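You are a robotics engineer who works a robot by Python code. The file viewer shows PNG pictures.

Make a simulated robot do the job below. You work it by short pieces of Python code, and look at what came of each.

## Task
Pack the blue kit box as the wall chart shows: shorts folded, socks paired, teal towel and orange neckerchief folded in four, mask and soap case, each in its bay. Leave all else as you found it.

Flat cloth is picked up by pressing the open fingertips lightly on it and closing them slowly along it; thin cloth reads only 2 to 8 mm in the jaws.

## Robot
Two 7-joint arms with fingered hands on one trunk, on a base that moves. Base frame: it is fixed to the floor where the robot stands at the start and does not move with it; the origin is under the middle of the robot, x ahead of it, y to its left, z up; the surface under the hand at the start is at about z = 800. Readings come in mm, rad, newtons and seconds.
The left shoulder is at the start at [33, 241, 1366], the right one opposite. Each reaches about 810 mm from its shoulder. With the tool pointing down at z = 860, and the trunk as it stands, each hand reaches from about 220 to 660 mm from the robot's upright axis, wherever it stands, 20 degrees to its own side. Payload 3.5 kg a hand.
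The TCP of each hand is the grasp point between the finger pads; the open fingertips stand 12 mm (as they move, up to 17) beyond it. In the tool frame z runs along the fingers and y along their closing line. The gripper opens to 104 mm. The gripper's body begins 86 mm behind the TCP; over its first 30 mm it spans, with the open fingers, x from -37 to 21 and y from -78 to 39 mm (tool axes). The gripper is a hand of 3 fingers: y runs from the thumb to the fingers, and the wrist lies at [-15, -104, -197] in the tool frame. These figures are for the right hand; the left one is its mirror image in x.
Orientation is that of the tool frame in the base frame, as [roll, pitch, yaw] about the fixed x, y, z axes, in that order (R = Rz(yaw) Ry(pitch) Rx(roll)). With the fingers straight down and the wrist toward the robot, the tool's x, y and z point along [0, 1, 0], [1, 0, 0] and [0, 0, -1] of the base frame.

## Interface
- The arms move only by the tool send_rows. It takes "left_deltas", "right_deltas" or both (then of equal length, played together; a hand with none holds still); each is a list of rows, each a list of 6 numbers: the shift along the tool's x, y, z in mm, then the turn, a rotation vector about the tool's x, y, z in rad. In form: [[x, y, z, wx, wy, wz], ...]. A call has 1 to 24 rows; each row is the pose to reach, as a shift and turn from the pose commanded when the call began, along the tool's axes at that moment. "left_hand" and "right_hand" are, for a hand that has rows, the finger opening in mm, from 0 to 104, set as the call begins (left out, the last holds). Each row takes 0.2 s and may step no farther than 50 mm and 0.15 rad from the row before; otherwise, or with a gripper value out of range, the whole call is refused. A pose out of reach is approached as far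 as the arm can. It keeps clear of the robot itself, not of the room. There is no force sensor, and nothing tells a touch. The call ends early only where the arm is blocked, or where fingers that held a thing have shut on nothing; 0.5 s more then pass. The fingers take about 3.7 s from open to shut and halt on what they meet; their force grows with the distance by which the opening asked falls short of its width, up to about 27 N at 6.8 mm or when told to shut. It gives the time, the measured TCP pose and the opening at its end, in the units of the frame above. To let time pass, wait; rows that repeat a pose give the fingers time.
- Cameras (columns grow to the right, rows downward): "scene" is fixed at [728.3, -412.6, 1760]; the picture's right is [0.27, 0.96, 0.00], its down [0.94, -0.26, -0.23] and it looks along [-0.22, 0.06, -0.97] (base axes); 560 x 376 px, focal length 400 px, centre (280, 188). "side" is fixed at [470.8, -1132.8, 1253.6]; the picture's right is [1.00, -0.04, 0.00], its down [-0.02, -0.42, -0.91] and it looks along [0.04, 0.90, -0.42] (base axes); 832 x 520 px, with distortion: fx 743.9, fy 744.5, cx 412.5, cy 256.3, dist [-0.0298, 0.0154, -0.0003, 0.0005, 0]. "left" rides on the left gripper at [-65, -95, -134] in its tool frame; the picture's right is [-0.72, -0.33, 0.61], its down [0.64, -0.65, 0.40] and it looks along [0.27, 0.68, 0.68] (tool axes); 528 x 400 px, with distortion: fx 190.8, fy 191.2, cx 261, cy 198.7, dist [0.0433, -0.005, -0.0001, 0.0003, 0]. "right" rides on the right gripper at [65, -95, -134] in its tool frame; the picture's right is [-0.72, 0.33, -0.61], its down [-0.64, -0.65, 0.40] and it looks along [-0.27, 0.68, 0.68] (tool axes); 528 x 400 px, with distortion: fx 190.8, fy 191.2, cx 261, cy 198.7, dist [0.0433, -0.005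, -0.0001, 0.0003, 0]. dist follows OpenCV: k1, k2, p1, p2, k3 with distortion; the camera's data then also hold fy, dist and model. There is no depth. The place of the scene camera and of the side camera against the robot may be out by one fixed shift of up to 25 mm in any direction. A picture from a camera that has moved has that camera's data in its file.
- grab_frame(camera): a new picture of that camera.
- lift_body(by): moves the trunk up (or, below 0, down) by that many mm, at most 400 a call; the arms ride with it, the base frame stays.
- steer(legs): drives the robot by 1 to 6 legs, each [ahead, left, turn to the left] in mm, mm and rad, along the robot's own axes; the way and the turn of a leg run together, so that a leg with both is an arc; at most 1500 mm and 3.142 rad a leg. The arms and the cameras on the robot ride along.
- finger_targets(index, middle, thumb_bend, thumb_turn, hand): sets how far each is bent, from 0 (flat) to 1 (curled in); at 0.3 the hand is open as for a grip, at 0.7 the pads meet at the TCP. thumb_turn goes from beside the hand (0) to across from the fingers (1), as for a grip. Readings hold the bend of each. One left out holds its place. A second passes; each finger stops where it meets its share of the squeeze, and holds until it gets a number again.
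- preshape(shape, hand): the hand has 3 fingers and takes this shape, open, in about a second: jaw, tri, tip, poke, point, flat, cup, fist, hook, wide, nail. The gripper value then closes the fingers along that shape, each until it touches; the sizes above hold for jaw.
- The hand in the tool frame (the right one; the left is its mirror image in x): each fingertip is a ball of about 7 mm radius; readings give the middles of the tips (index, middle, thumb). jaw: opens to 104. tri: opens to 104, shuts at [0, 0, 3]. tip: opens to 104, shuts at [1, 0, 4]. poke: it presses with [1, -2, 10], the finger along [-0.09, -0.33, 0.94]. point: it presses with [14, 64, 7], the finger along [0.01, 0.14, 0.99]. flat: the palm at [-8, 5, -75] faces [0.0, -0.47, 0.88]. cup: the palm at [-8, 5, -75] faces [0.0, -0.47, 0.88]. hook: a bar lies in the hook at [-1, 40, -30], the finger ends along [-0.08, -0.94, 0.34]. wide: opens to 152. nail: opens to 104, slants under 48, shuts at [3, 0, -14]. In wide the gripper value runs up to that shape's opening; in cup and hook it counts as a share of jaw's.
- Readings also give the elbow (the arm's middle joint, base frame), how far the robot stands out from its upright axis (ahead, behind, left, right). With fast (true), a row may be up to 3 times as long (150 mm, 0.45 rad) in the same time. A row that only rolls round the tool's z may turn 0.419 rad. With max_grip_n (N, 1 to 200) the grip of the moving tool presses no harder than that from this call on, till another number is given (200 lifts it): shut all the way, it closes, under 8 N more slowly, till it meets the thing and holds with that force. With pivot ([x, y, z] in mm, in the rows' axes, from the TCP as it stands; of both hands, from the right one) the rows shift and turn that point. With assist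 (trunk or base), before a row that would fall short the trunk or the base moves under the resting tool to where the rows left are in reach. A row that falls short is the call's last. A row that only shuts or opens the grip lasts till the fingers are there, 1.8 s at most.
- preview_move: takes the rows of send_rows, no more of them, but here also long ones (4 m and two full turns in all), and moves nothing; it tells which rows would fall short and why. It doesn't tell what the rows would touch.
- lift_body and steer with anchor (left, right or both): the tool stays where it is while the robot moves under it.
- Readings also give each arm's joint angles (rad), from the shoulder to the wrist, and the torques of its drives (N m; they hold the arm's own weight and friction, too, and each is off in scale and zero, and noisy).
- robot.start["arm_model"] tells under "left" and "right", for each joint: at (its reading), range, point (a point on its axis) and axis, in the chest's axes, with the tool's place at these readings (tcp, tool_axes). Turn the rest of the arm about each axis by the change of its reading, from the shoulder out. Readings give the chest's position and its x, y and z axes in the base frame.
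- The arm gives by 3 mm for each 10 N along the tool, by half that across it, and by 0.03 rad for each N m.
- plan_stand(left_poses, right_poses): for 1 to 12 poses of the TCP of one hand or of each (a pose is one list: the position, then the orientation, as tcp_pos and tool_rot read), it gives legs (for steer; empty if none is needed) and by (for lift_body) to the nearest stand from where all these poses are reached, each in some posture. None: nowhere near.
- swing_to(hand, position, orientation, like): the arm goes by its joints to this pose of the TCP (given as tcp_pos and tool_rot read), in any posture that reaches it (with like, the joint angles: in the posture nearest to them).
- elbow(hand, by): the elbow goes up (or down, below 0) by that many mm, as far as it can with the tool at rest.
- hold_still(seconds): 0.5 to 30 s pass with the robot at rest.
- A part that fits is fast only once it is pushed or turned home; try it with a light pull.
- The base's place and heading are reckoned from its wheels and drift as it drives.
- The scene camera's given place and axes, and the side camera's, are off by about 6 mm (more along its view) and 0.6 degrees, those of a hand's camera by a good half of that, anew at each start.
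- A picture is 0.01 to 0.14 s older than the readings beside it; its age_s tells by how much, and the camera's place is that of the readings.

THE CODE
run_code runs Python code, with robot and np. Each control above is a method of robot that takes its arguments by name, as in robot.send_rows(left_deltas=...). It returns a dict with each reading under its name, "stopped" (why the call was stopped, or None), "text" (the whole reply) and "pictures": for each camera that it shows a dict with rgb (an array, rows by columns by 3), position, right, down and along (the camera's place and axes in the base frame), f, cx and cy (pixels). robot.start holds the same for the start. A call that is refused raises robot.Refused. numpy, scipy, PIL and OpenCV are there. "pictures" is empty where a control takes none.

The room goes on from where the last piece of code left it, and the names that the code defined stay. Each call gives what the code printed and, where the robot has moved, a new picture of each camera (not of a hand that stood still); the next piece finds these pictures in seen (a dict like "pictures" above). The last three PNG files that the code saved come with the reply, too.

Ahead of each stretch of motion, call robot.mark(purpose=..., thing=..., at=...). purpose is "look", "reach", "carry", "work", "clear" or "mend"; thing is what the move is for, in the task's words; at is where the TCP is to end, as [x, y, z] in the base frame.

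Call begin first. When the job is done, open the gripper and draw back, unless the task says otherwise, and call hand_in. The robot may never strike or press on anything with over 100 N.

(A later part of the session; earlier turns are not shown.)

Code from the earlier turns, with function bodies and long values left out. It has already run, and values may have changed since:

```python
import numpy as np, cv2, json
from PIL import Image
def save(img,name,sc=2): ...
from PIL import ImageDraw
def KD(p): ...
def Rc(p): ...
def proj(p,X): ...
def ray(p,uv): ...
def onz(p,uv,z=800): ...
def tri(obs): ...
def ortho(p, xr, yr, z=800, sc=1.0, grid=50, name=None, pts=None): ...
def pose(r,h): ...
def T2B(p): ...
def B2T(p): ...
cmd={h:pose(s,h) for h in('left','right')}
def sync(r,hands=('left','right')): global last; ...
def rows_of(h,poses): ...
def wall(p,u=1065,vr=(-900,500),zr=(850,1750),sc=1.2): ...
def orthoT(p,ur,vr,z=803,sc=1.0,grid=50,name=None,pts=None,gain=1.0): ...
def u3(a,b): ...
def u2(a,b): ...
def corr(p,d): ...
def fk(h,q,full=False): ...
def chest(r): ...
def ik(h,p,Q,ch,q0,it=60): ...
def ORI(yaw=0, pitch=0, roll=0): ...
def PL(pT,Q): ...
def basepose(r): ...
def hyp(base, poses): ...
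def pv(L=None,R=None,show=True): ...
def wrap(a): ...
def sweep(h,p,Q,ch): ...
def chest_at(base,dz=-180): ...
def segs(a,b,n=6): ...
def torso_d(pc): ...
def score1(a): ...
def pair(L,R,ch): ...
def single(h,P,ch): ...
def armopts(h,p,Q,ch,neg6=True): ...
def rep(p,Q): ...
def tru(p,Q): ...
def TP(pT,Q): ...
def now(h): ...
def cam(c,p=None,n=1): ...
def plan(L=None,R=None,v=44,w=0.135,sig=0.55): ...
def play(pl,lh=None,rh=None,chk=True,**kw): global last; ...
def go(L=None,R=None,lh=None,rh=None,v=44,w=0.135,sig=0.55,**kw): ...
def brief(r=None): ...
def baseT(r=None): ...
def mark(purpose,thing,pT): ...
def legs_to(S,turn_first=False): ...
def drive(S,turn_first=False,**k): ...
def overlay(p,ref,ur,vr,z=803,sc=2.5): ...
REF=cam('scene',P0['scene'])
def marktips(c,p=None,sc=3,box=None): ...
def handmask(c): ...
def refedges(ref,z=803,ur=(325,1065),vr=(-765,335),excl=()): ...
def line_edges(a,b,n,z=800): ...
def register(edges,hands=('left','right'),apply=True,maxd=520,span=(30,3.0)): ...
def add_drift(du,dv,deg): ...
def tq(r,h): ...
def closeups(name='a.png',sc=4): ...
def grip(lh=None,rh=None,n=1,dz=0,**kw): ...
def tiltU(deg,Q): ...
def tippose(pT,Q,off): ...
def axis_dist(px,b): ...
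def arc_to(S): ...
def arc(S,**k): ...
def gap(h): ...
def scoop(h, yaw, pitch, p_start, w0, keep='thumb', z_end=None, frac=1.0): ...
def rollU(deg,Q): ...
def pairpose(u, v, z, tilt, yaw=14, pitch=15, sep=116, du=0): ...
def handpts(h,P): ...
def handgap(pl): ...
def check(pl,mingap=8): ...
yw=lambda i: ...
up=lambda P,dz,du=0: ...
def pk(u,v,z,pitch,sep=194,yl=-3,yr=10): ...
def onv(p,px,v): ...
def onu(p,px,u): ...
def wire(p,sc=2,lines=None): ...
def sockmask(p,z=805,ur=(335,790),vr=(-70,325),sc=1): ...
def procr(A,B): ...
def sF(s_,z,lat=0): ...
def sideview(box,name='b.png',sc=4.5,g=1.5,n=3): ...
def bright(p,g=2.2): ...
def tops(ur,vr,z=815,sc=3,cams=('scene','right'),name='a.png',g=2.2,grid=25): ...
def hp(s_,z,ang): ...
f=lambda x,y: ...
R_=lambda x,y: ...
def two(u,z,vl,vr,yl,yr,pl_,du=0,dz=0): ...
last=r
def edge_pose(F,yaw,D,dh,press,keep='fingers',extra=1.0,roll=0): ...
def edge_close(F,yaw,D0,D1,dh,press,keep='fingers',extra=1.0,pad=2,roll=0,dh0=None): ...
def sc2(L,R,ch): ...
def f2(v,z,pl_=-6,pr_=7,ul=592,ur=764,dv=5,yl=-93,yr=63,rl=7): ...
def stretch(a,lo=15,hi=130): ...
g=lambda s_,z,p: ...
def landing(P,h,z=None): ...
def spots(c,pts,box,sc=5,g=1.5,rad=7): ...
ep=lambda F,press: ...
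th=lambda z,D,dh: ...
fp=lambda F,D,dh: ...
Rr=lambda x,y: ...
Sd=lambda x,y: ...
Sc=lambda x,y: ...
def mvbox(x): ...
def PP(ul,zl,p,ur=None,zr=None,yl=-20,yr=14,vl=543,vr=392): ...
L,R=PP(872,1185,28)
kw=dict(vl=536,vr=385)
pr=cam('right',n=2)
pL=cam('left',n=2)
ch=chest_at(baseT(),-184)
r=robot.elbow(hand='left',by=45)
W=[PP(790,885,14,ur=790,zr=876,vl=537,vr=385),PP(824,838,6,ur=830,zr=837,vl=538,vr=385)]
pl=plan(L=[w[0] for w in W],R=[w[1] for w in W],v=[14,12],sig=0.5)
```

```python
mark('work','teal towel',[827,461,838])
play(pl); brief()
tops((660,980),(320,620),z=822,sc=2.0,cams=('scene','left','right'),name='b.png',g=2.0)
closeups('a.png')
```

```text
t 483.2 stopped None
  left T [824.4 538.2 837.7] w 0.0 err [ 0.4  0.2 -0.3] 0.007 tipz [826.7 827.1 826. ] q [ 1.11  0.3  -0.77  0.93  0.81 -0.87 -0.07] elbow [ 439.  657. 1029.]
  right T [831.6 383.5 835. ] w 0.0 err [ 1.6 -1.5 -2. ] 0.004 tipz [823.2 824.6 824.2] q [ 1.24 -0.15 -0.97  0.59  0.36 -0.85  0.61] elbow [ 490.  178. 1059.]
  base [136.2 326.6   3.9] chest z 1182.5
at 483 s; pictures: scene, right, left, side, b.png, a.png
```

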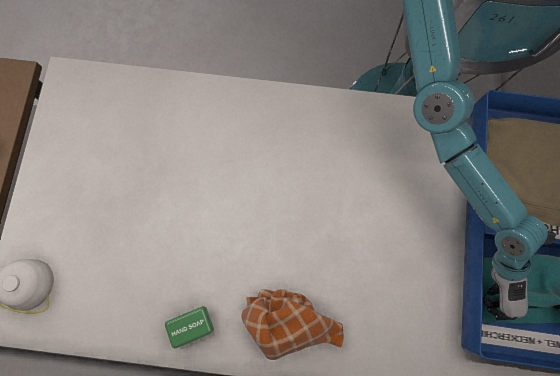

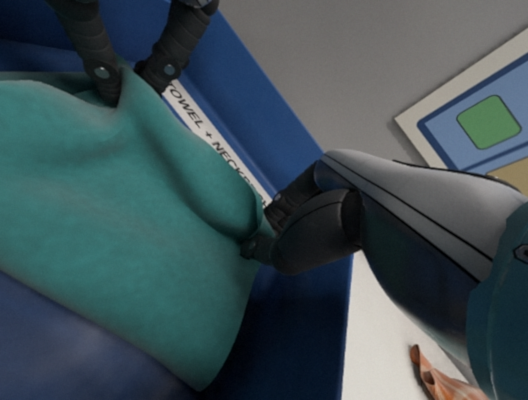

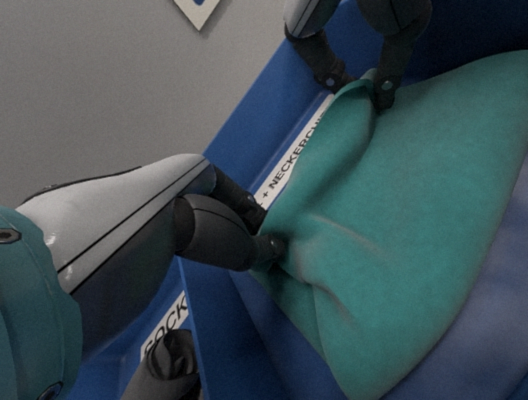

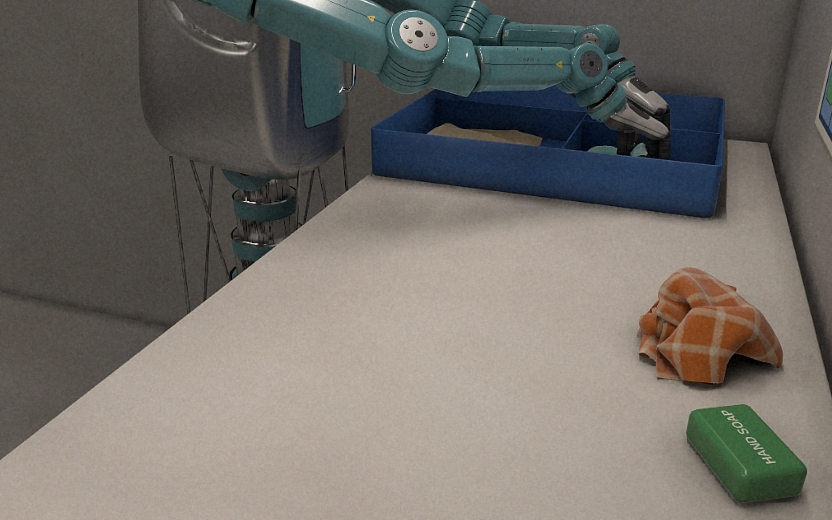

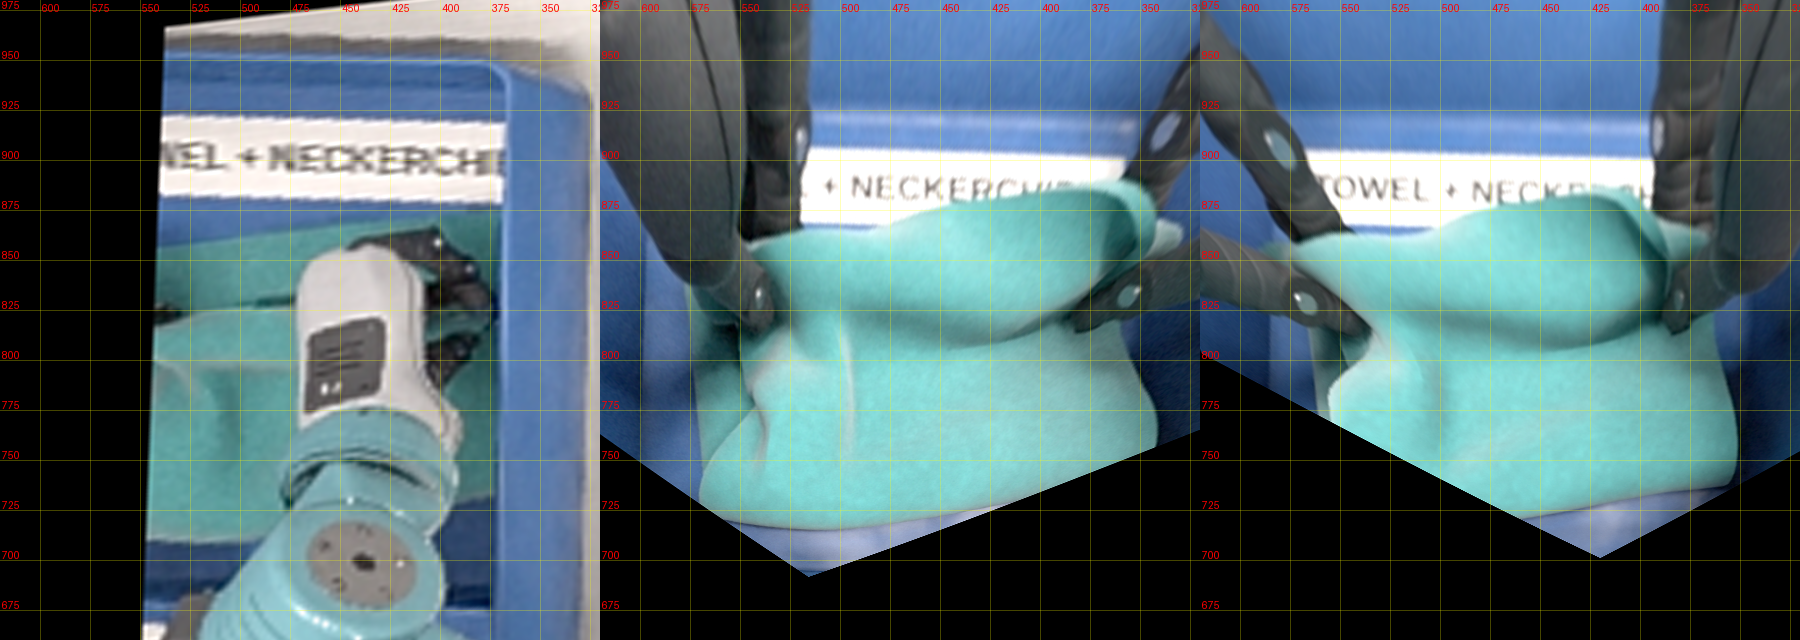

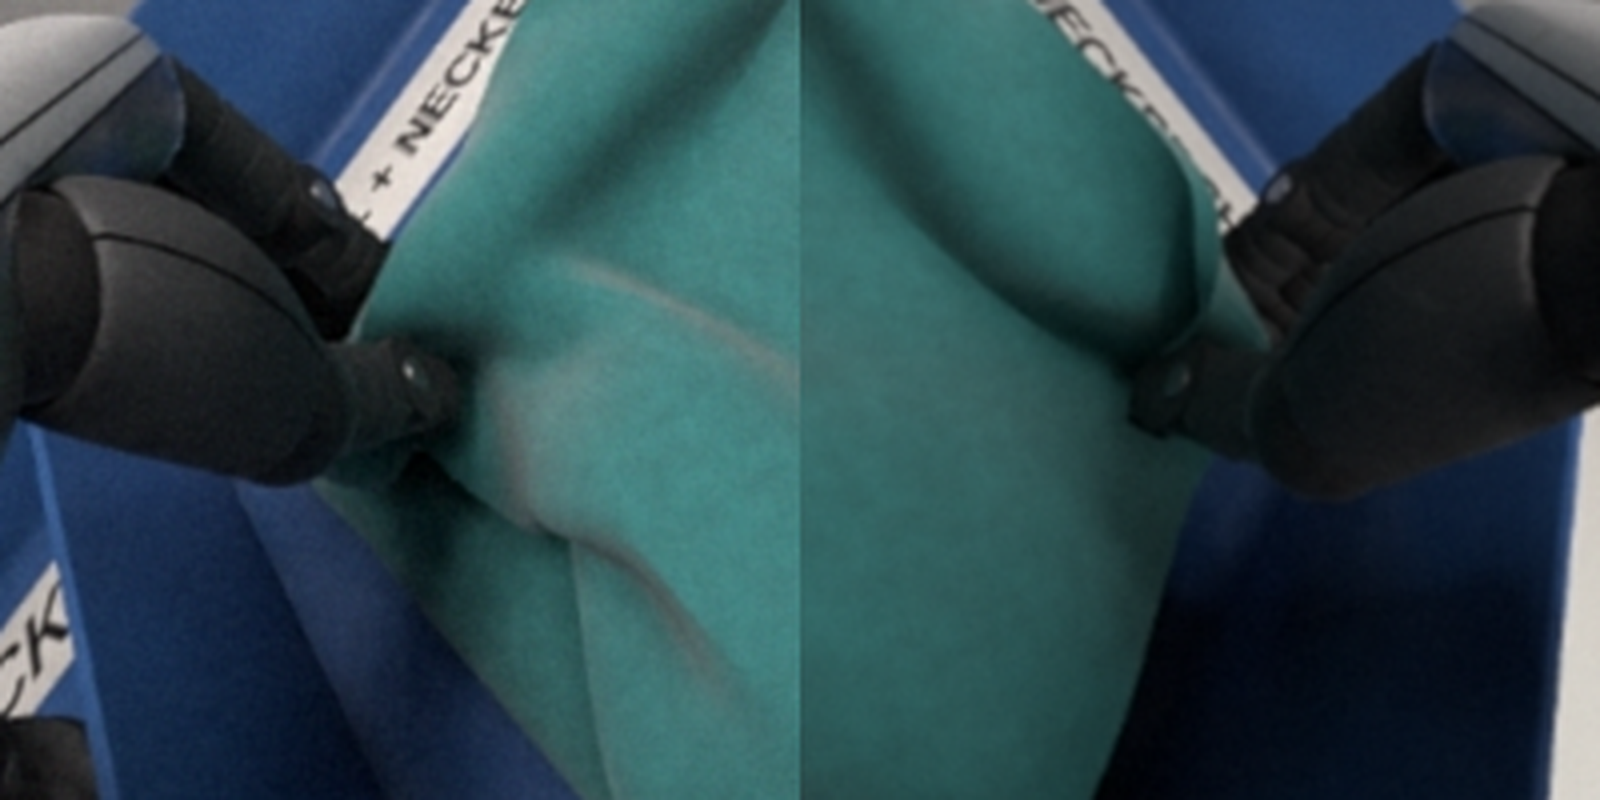

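```python
sync(last)
tl=landing(cmd['left'],'left')[2]; tr_=landing(cmd['right'],'right')[2]; print(tl.round(1),tr_.round(1))
def thumbpose(F,yaw,pit,D,roll=0):
    Q=ORI(yaw,pit,roll); return TP(np.array(F,float)-B2T(Q.apply([0,-D/2,3.0])),Q)
n=8; Lr=[];Rr_=[]
for i in range(n):
    f=min(1,(i+1)/6); D=min(54,24+5.6*i)
    Lr.append(thumbpose(tl+np.array([8,5,0])*min(1,(i+1)/2),-20,6+10*f,D)); Rr_.append(thumbpose(tr_+[0,0,0],14,6+12*f,D))
pl={'left':Lr,'right':Rr_}; print(handgap(pl).round(),check(pl))
mark('clear','teal towel',[838,461,840])
play(pl,lh=40,rh=40); brief()
tops((660,980),(320,620),z=822,sc=2.0,cams=('scene','left','right'),name='b.png',g=2.0)
closeups('a.png')
```

```text
[816.3 540.4 833. ] [819.  382.8 831.2]
[55. 58. 59. 59. 60. 61. 60. 60.] True
t 486.0 stopped None
  left T [847.8 535.9 843.5] w 41.0 err [-0.1 -0.9  0.2] 0.007 tipz [839.2 840.  826.4] q [ 1.07  0.29 -0.73  0.91  0.84 -0.68 -0.14] elbow [ 434.  657. 1019.]
  right T [843.3 388.6 842. ] w 23.0 err [ 0.3 -0.1 -0.4] 0.003 tipz [836.8 836.4 827.7] q [ 1.22 -0.03 -1.21  0.8   0.22 -0.75  0.96] elbow [ 491.  146. 1043.]
  base [136.2 326.6   3.9] chest z 1182.2
at 486 s; pictures: scene, right, left, side, b.png, a.png
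```

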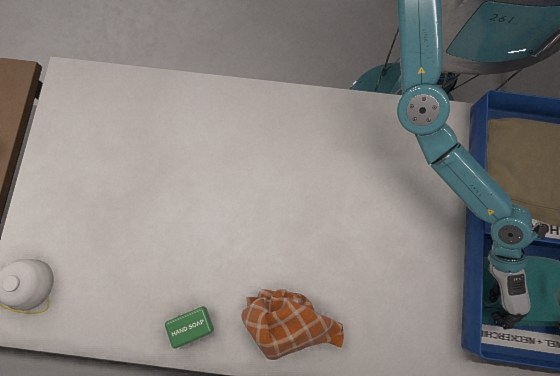

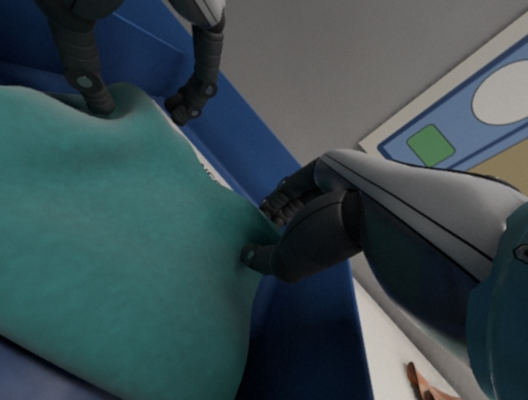

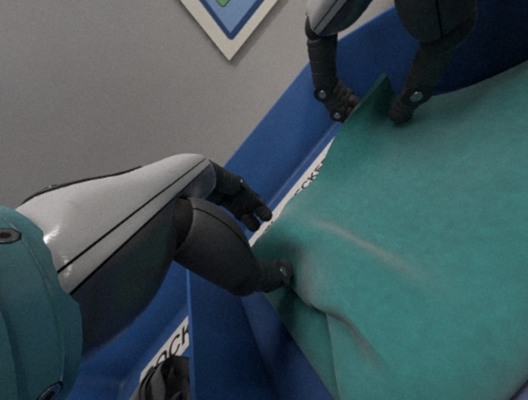

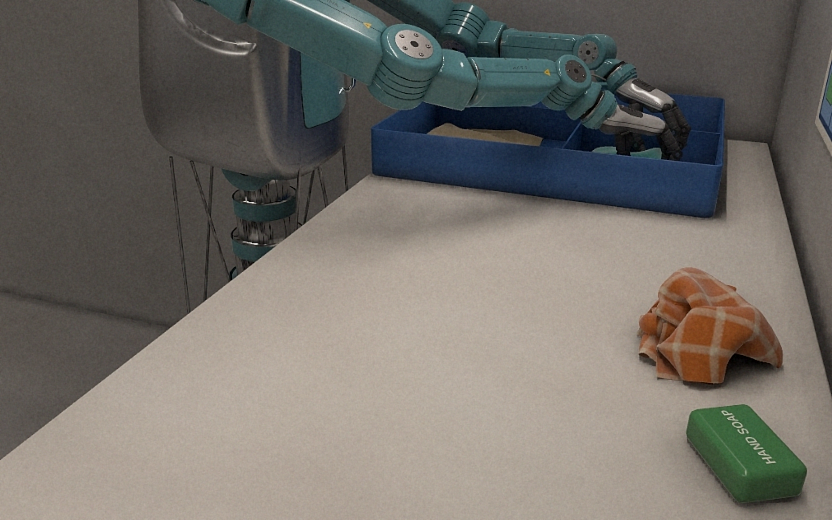

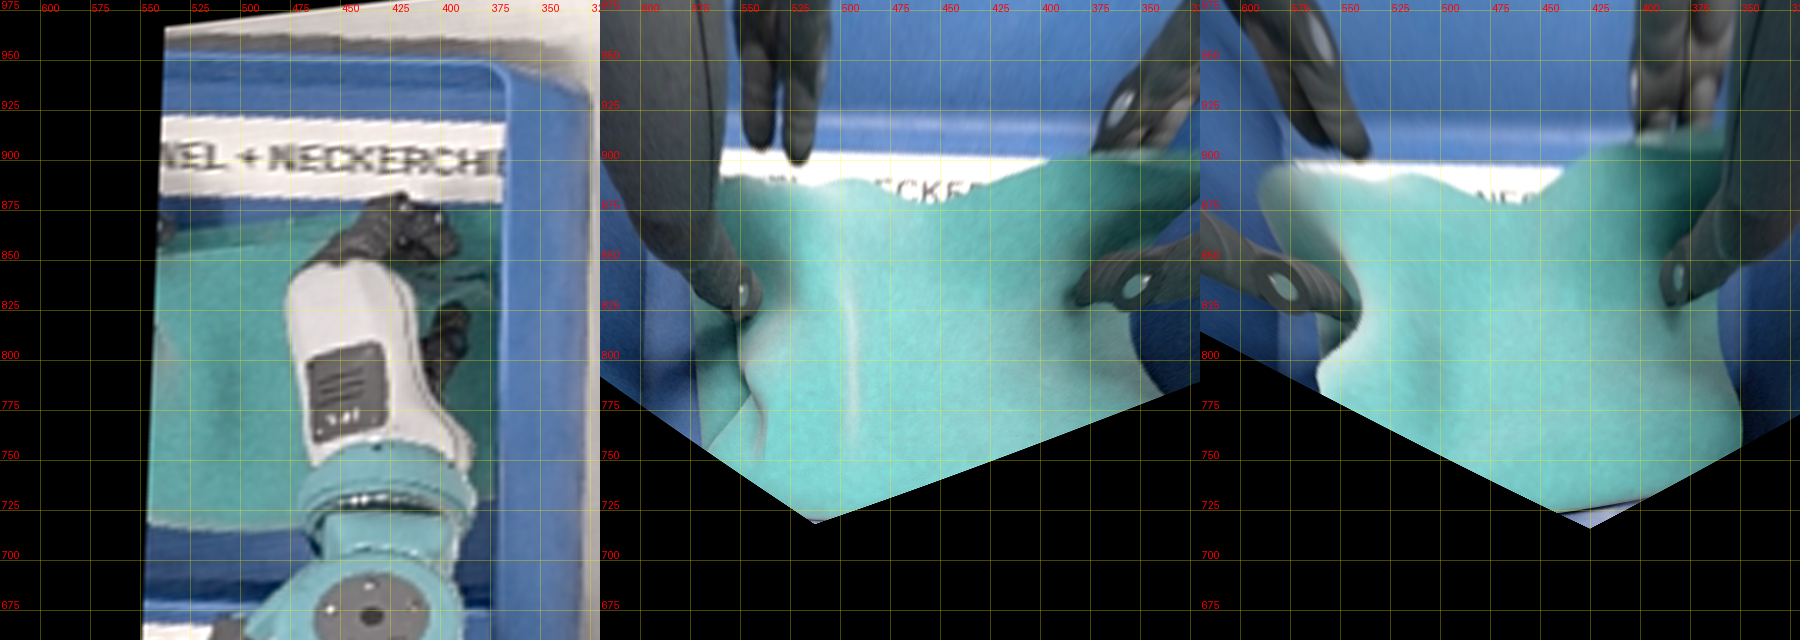

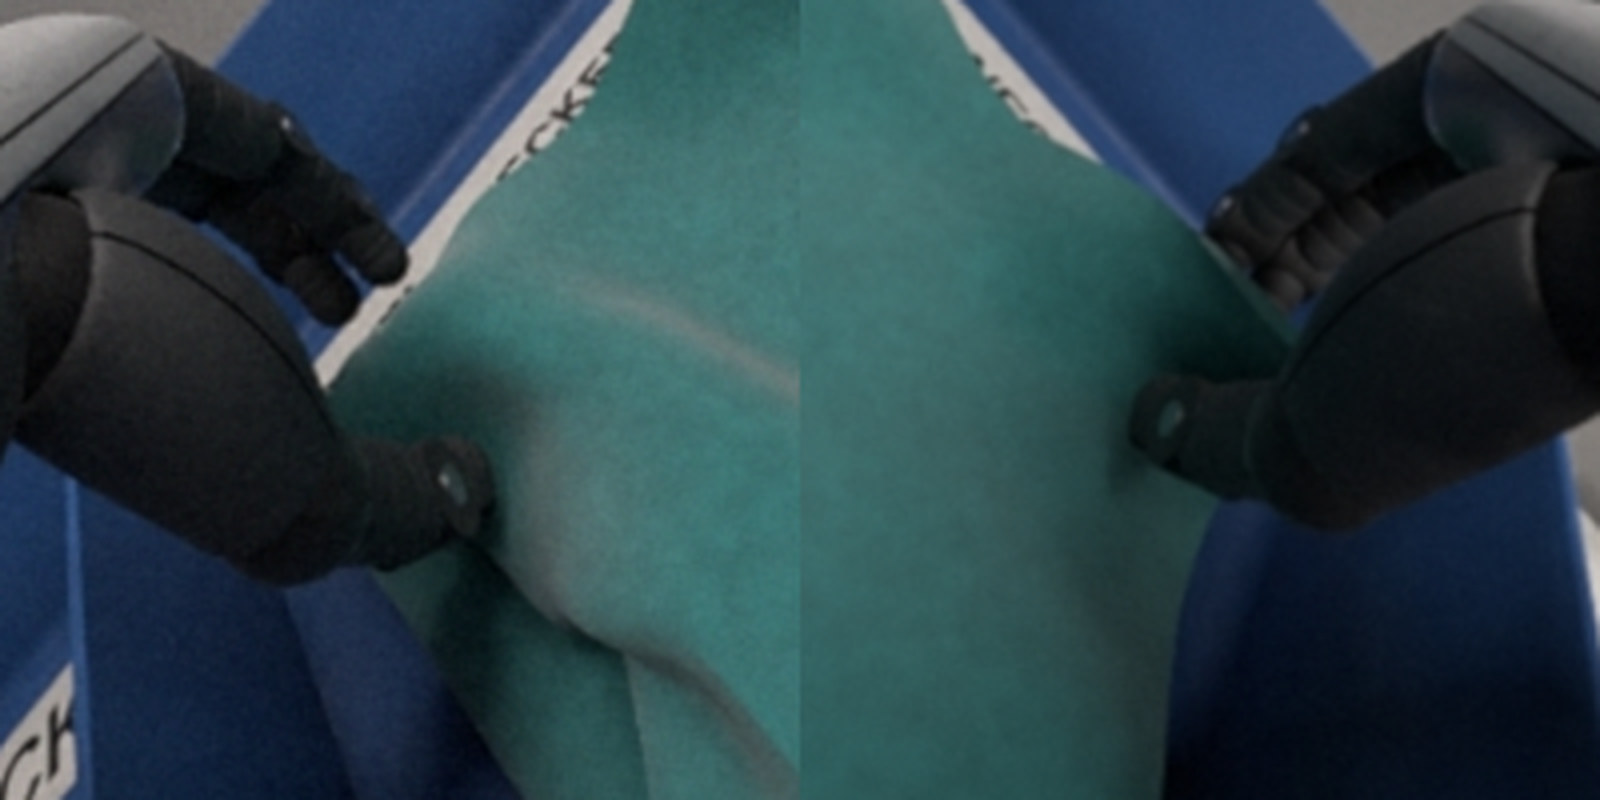

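```python
PL,QL=now('left'); PR,QR=now('right')
Lw=[TP(PL+[3,0,4],QL),TP(PL+[12,-2,14],QL),TP(PL+[-10,0,95],ORI(-20,20))]
Rw=[TP(PR+[10,2,1],ORI(14,19)),TP(PR+[26,4,8],ORI(14,22)),TP(PR+[10,-10,100],ORI(14,22))]
pl=plan(L=Lw,R=Rw,v=[3,7,22],sig=0.45); print(len(pl['left']),handgap(pl).round(),check(pl))
mark('clear','teal towel',[850,380,940])
play(pl,rh=54); brief()
tops((660,980),(320,620),z=822,sc=2.0,cams=('scene','left','right'),name='b.png',g=2.0)
```

```text
12 [60. 59. 59. 59. 58. 58. 58. 61. 65. 69. 73. 74.] True
t 489.0 stopped None
  left T [838.5 536.6 938.2] w 41.0 err [ 0.6 -0.3 -0.1] 0.004 tipz [935.8 936.7 919.2] q [ 1.1   0.42 -0.71  1.23  0.78 -0.85  0.05] elbow [ 427.  692. 1034.]
  right T [852.7 378.6 942.1] w 54.1 err [-0.3 -0.1 -0.3] 0.005 tipz [944.  943.8 919.4] q [ 1.44  0.12 -1.42  1.07  0.4  -0.88  1.11] elbow [ 518.  103. 1102.]
  base [136.2 326.6   3.9] chest z 1183.0
at 489 s; pictures: scene, right, left, side, b.png
```

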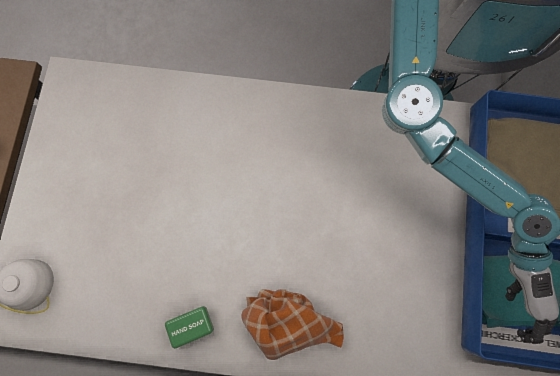

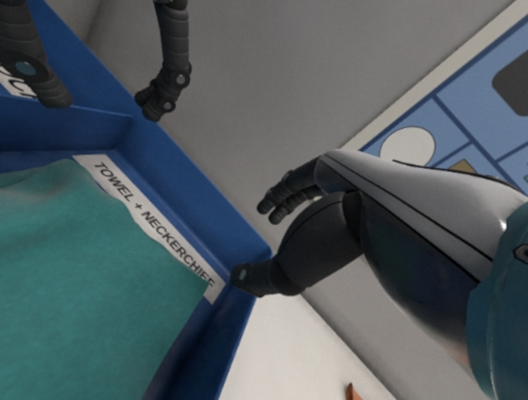

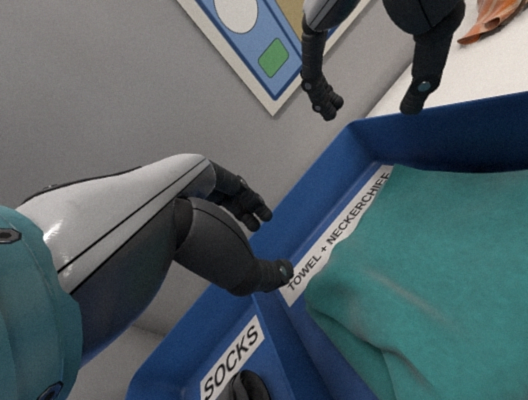

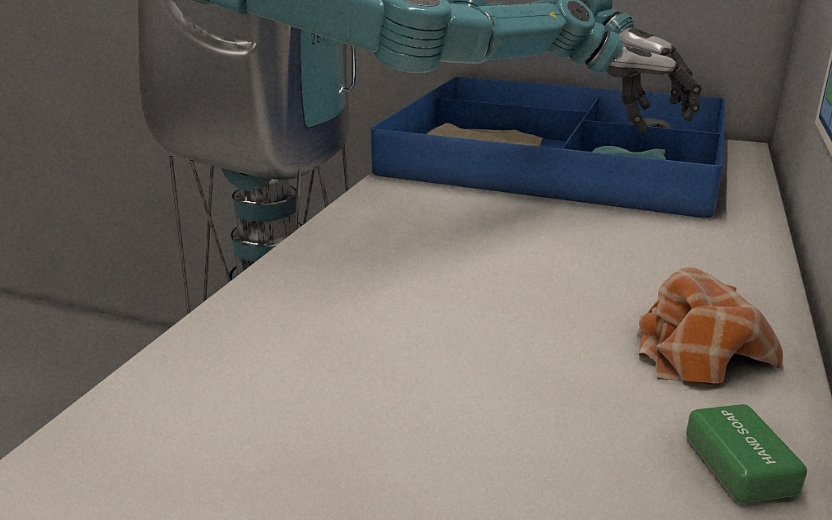

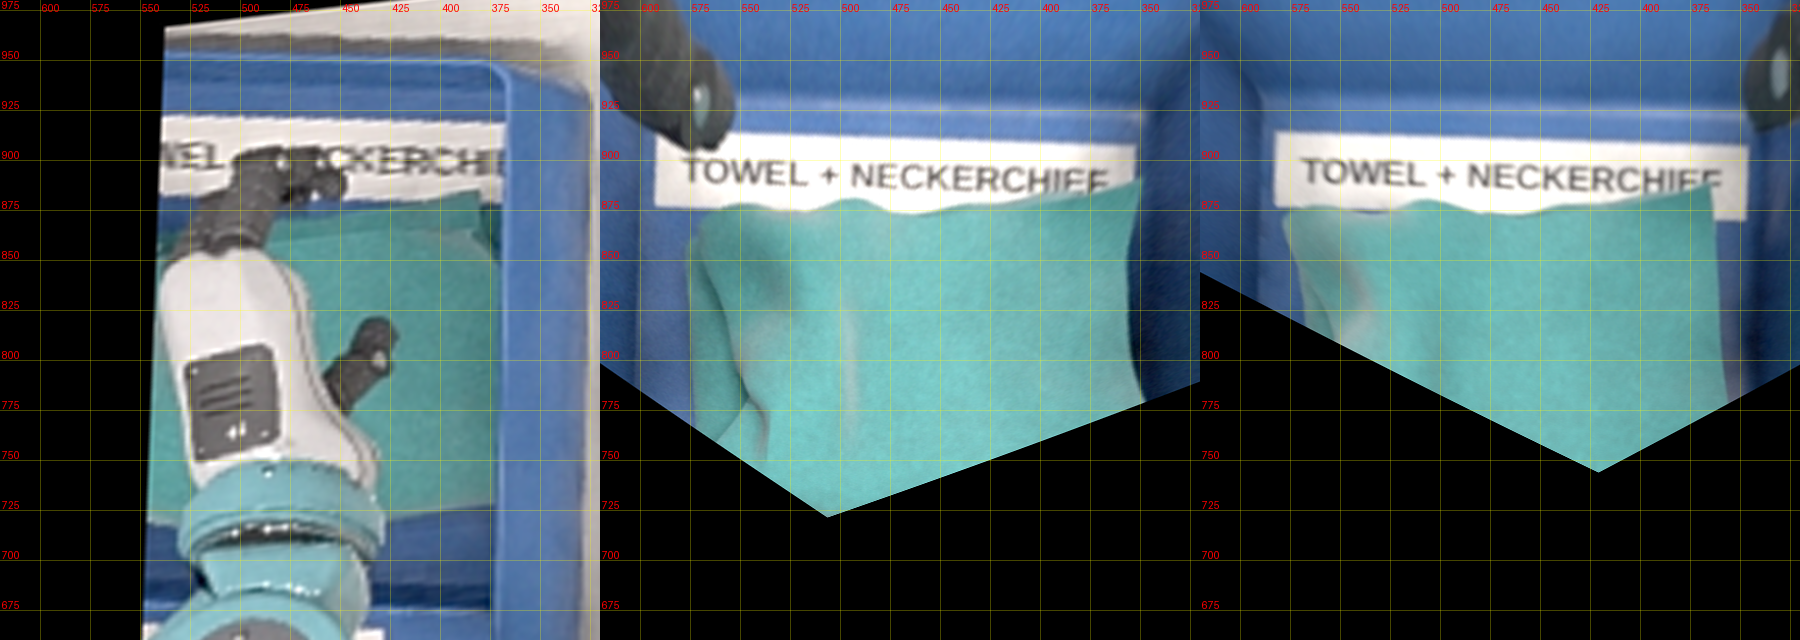

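```python
pc=cam('scene',n=10); ps=cam('side',n=10)
Image.fromarray(np.array(orthoT(bright(pc,1.7),(830,1040),(-200,100),803,5,25))).save('a.png')
save(np.clip(ps['rgb'][255:395,625:800]*1.9,0,255).astype(np.uint8),'b.png',7)
```

```text
at 489 s; pictures: a.png, b.png
```

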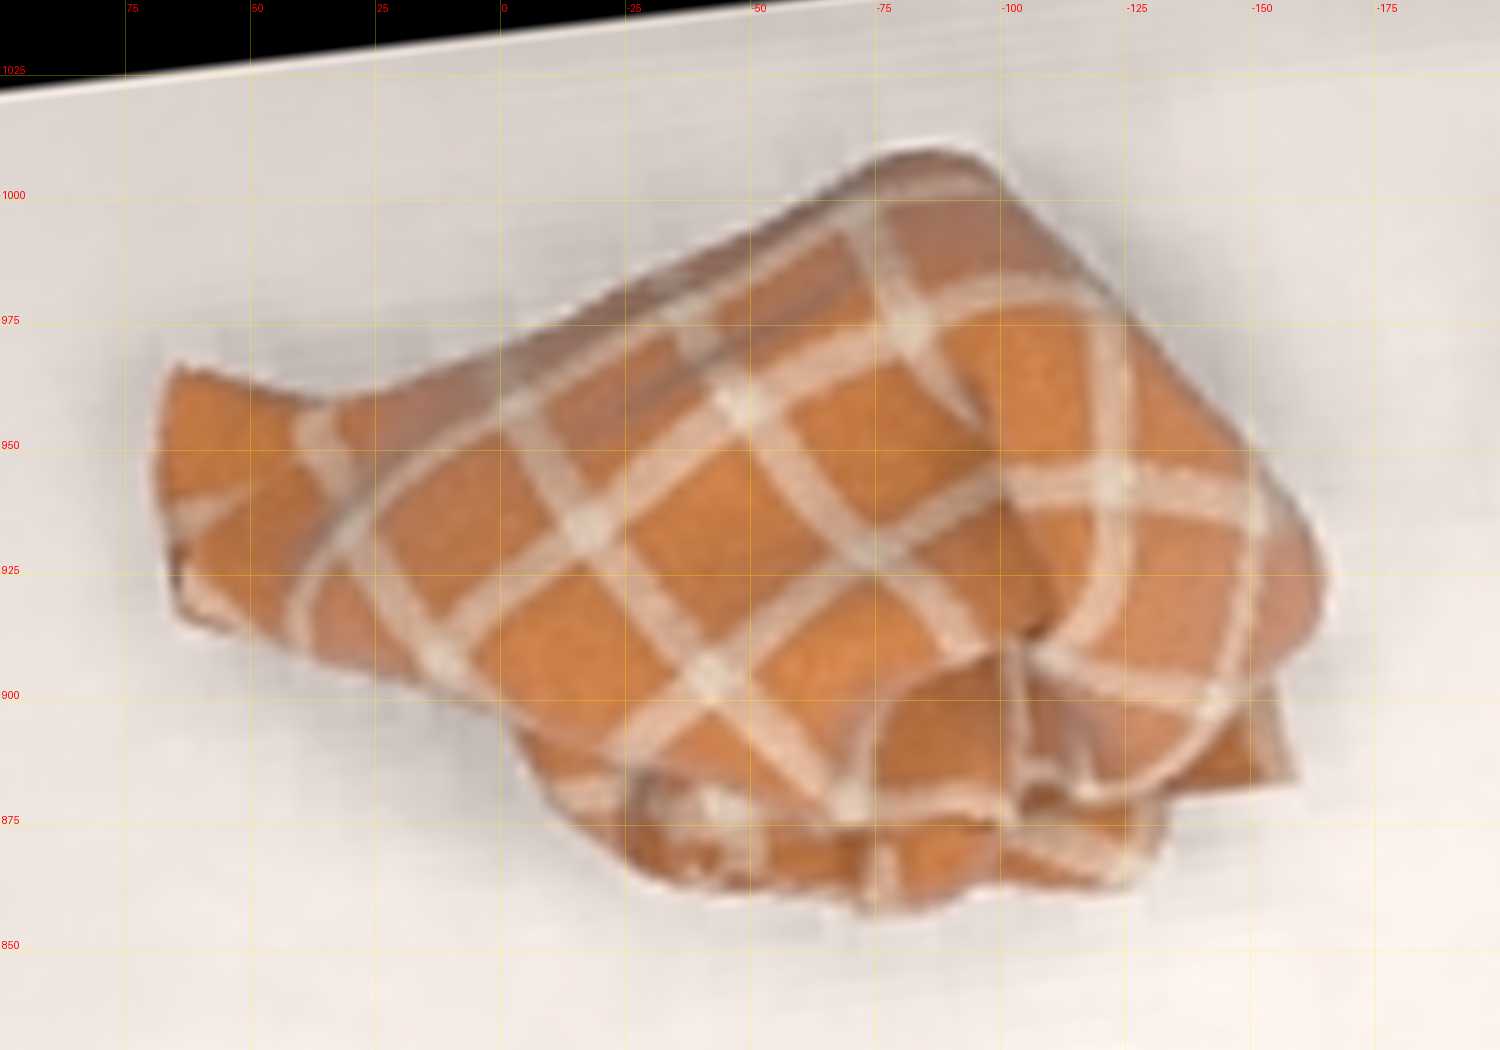

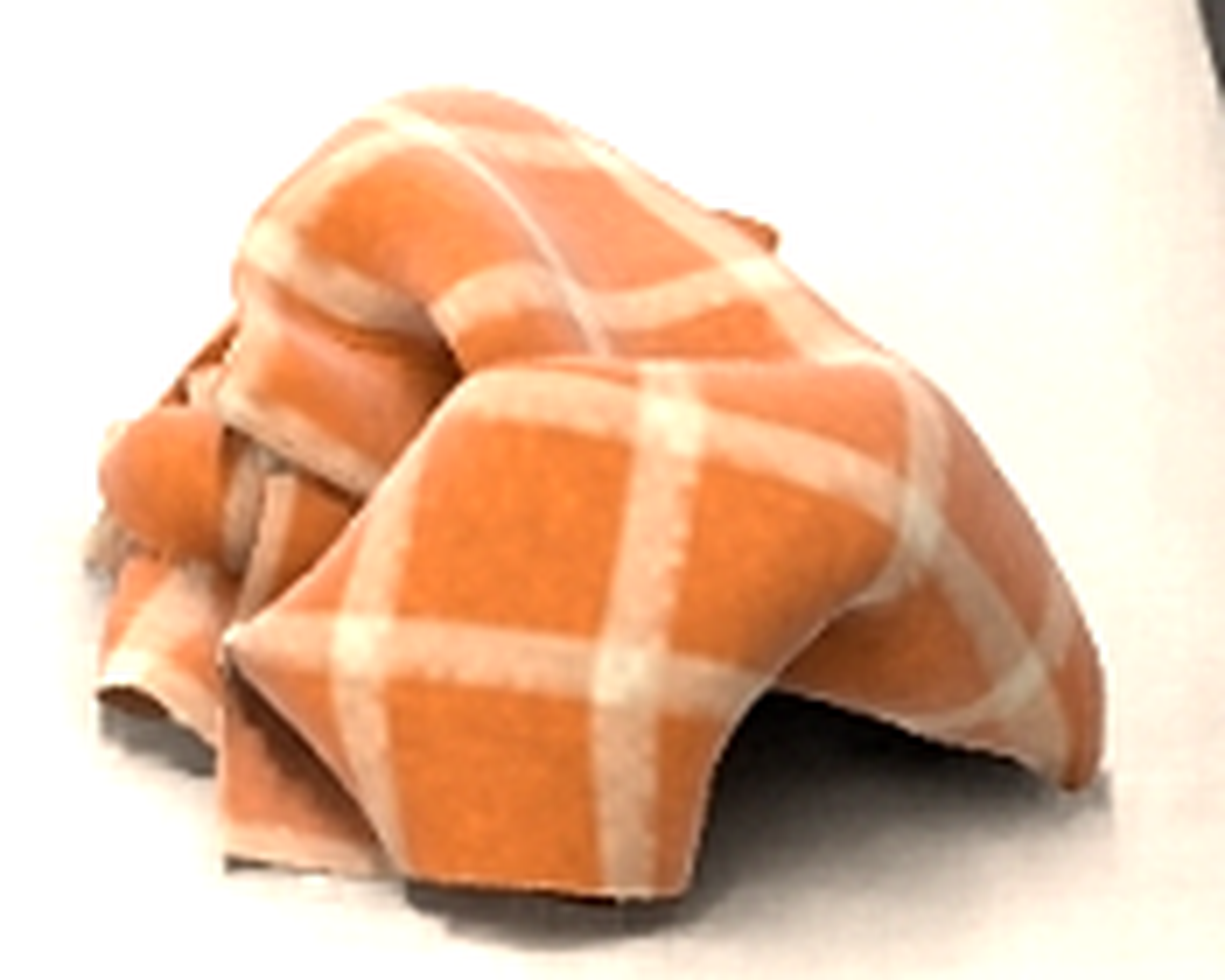

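```python
brief()
k2=proj(pc,T2B([966,64,803]))[0]
X,e=tri([(ps,[[625+778/7,255+236/7]]),(pc,[k2])]); print('K2',B2T(X).round(),e)
k1=proj(pc,T2B([884,-159,803]))[0]
X,e=tri([(ps,[[625+226/7,255+864/7]]),(pc,[k1])]); print('K1',B2T(X).round(),e)
for dz in (-185,-240,-290):
  for hd in (0,-10,-20,-30):
    best=max((single('left',TP([945,50,812],ORI(y,0)),chest_at((140 if hd>-15 else 130,v,hd),dz))[0],v,y) for v in(-200,-140,-80,-20) for y in(-15,0,15))
    print(dz,hd,best,end=' | ')
  print()
```

```text
t 489.0 stopped None
  left T [838.5 536.6 938.2] w 41.0 err [ 0.6 -0.3 -0.1] 0.004 tipz [935.8 936.7 919.2] q [ 1.1   0.42 -0.71  1.23  0.78 -0.85  0.05] elbow [ 427.  692. 1034.]
  right T [852.7 378.6 942.1] w 54.1 err [-0.3 -0.1 -0.3] 0.005 tipz [944.  943.8 919.4] q [ 1.44  0.12 -1.42  1.07  0.4  -0.88  1.11] elbow [ 518.  103. 1102.]
  base [136.2 326.6   3.9] chest z 1183.0
K2 [965.  62. 812.] [0.2, 0.2]
K1 [ 884. -159.  801.] [0.1, 0.1]
-185 0 (-999, -20, 15) | -185 -10 (-999, -20, 15) | -185 -20 (-999, -20, 15) | -185 -30 (83, -140, 15) | 
-240 0 (-999, -20, 15) | -240 -10 (-999, -20, 15) | -240 -20 (64, -140, 15) | -240 -30 (119, -20, 15) | 
-290 0 (-999, -20, 15) | -290 -10 (41, -140, 0) | -290 -20 (118, -140, 15) | -290 -30 (119, -20, 15) |
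at 489 s; pictures: none, as the robot has not moved
```

```python
def tclear(S,dz):
    c,C=chest_at(S,dz); P=T2B([[341,v,z] for v in np.arange(S[1]-400,S[1]+400,10) for z in(765,800)])
    B=T2B([[349,v,887] for v in np.arange(348,830,10)])
    return round(float(torso_d((P-c)@C).min())),round(float(torso_d((B-c)@C).min()))
for dz in (-166,-200,-236,-290):
    print(dz,[(S,tclear(S,dz)) for S in[(145,120,0),(138,325,4),(130,-120,-10),(130,-120,-20),(130,-120,-30),(120,-120,-40)]])
for S,dz in [((130,-100,-25),-210),((130,-100,-30),-185),((125,-100,-30),-200),((120,-100,-35),-185),((115,-100,-40),-185)]:
    print(S,dz,tclear(S,dz),[(y,single('left',TP([950,48,814],ORI(y,0)),chest_at(S,dz))[0]) for y in(-20,0,20)])
```

```text
-166 [((145, 120, 0), (77, 158)), ((138, 325, 4), (82, 47)), ((130, -120, -10), (90, 387)), ((130, -120, -20), (92, 396)), ((130, -120, -30), (95, 404)), ((120, -120, -40), (107, 416))]
-200 [((145, 120, 0), (54, 153)), ((138, 325, 4), (60, 37)), ((130, -120, -10), (68, 385)), ((130, -120, -20), (70, 394)), ((130, -120, -30), (74, 402)), ((120, -120, -40), (87, 414))]
-236 [((145, 120, 0), (34, 148)), ((138, 325, 4), (40, 29)), ((130, -120, -10), (49, 383)), ((130, -120, -20), (52, 393)), ((130, -120, -30), (56, 403)), ((120, -120, -40), (70, 415))]
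-290 [((145, 120, 0), (15, 140)), ((138, 325, 4), (22, 13)), ((130, -120, -10), (31, 381)), ((130, -120, -20), (35, 394)), ((130, -120, -30), (39, 405)), ((120, -120, -40), (55, 419))]
(130, -100, -25) -210 (66, 379) [(-20, 27), (0, 60), (20, 49)]
(130, -100, -30) -185 (83, 384) [(-20, 35), (0, 70), (20, 62)]
(125, -100, -30) -200 (78, 385) [(-20, 41), (0, 76), (20, 69)]
(120, -100, -35) -185 (93, 392) [(-20, 43), (0, 81), (20, 76)]
(115, -100, -40) -185 (100, 398) [(-20, 59), (0, 100), (20, 99)]
at 489 s; pictures: none, as the robot has not moved
```

```python
def legs_via(Ss):
    b=baseT().copy(); out=[]
    for S in Ss:
        d=np.array(S[:2])-b[:2]; th=np.radians(S[2]-b[2]); a=np.radians(b[2])+th/2
        k=1 if abs(th)<1e-3 else (th/2)/np.sin(th/2)
        out.append([float(k*(np.cos(a)*d[0]+np.sin(a)*d[1])),float(k*(-np.sin(a)*d[0]+np.cos(a)*d[1])),float(th)]); b=np.array(S,float)
    return out
def route(Ss,**k):
    r=robot.steer(legs=legs_via(Ss),**k); sync(r)
    if r['stopped']: print(r['text'])
    return r
mark('reach','orange neckerchief',[950,48,814])
r=route([(114,80,-2),(126,-100,-30)]); brief()
pL=cam('left',n=2); pr=cam('right',n=2); pc=cam('scene',n=6)
tops((660,980),(320,560),z=825,sc=2.5,cams=('scene',),name='b.png',g=1.9)
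Image.fromarray(np.hstack([overlay(bright(p,1.2),REF,(780,1080),(-420,120),803,1.6) for p in (pL,pr)])).save('a.png')
```

```text
t 492.5 stopped None
  left T [ 833.9 -300.8  938.2] w 41.0 err [0. 0. 0.] 0.0 tipz [935.8 936.7 919.2] q [ 1.1   0.42 -0.71  1.23  0.78 -0.85  0.05] elbow [ 572.   52. 1034.]
  right T [ 760.7 -440.9  941.9] w 54.1 err [0. 0. 0.] 0.0 tipz [943.8 943.6 919.2] q [ 1.44  0.12 -1.42  1.07  0.4  -0.88  1.11] elbow [ 330. -492. 1102.]
  base [129.  -98.4 -28.7] chest z 1183.0
at 493 s; pictures: scene, right, left, side, b.png, a.png
```

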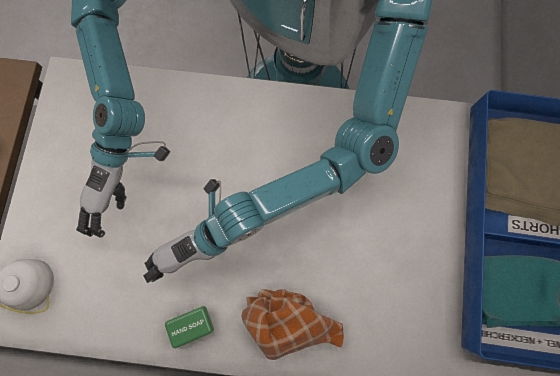

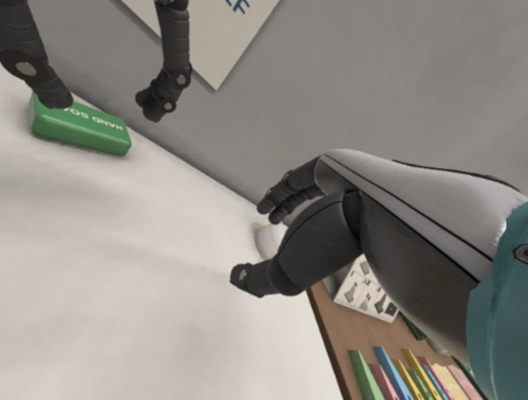

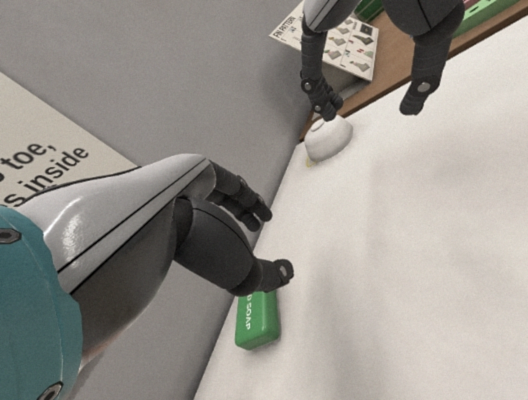

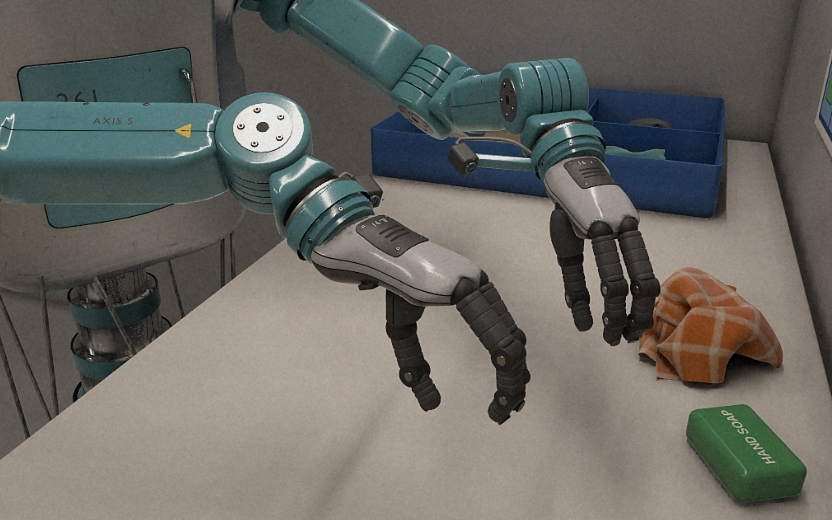

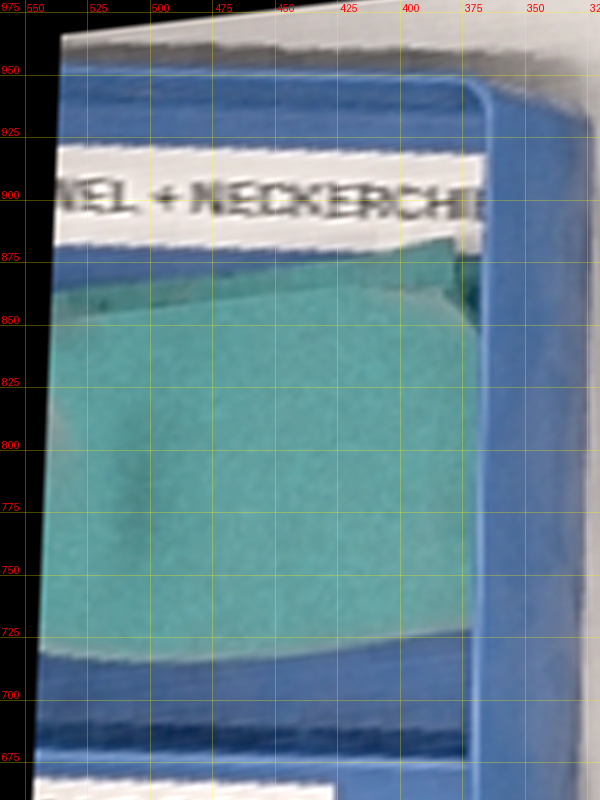

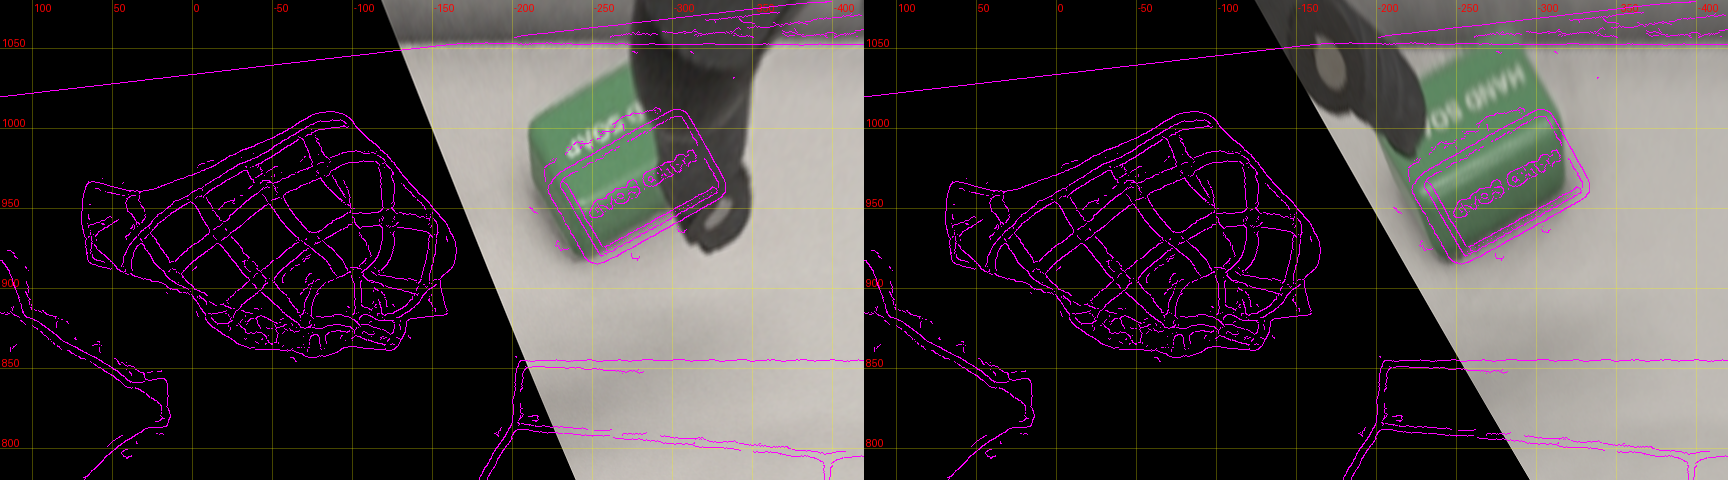

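```python
ps=cam('side',n=3); pc=cam('scene',n=4)
def tipsT(h): return landing(pose(last,h),h)
def drawtips(p,box,sc,g=2.0,hands=('left','right')):
    x0,y0,x1,y1=box
    I=Image.fromarray(np.clip(p['rgb'][y0:y1,x0:x1]*g,0,255).astype(np.uint8)).resize((int((x1-x0)*sc),int((y1-y0)*sc)),Image.LANCZOS); d=ImageDraw.Draw(I)
    for h in hands:
        for t in tipsT(h):
            X=T2B(t); uv=(proj(p,X)[0]-[x0,y0]+.5)*sc; r_=7*p['f']/np.dot(X-p['position'],p['along'])*sc
            d.ellipse([uv[0]-r_,uv[1]-r_,uv[0]+r_,uv[1]+r_],outline=(255,0,0))
    return np.array(I)
save(drawtips(ps,(390,270,690,440),5),'a.png',1); save(drawtips(pc,(60,170,190,295),7),'b.png',1)
```

```text
at 493 s; pictures: a.png, b.png
```

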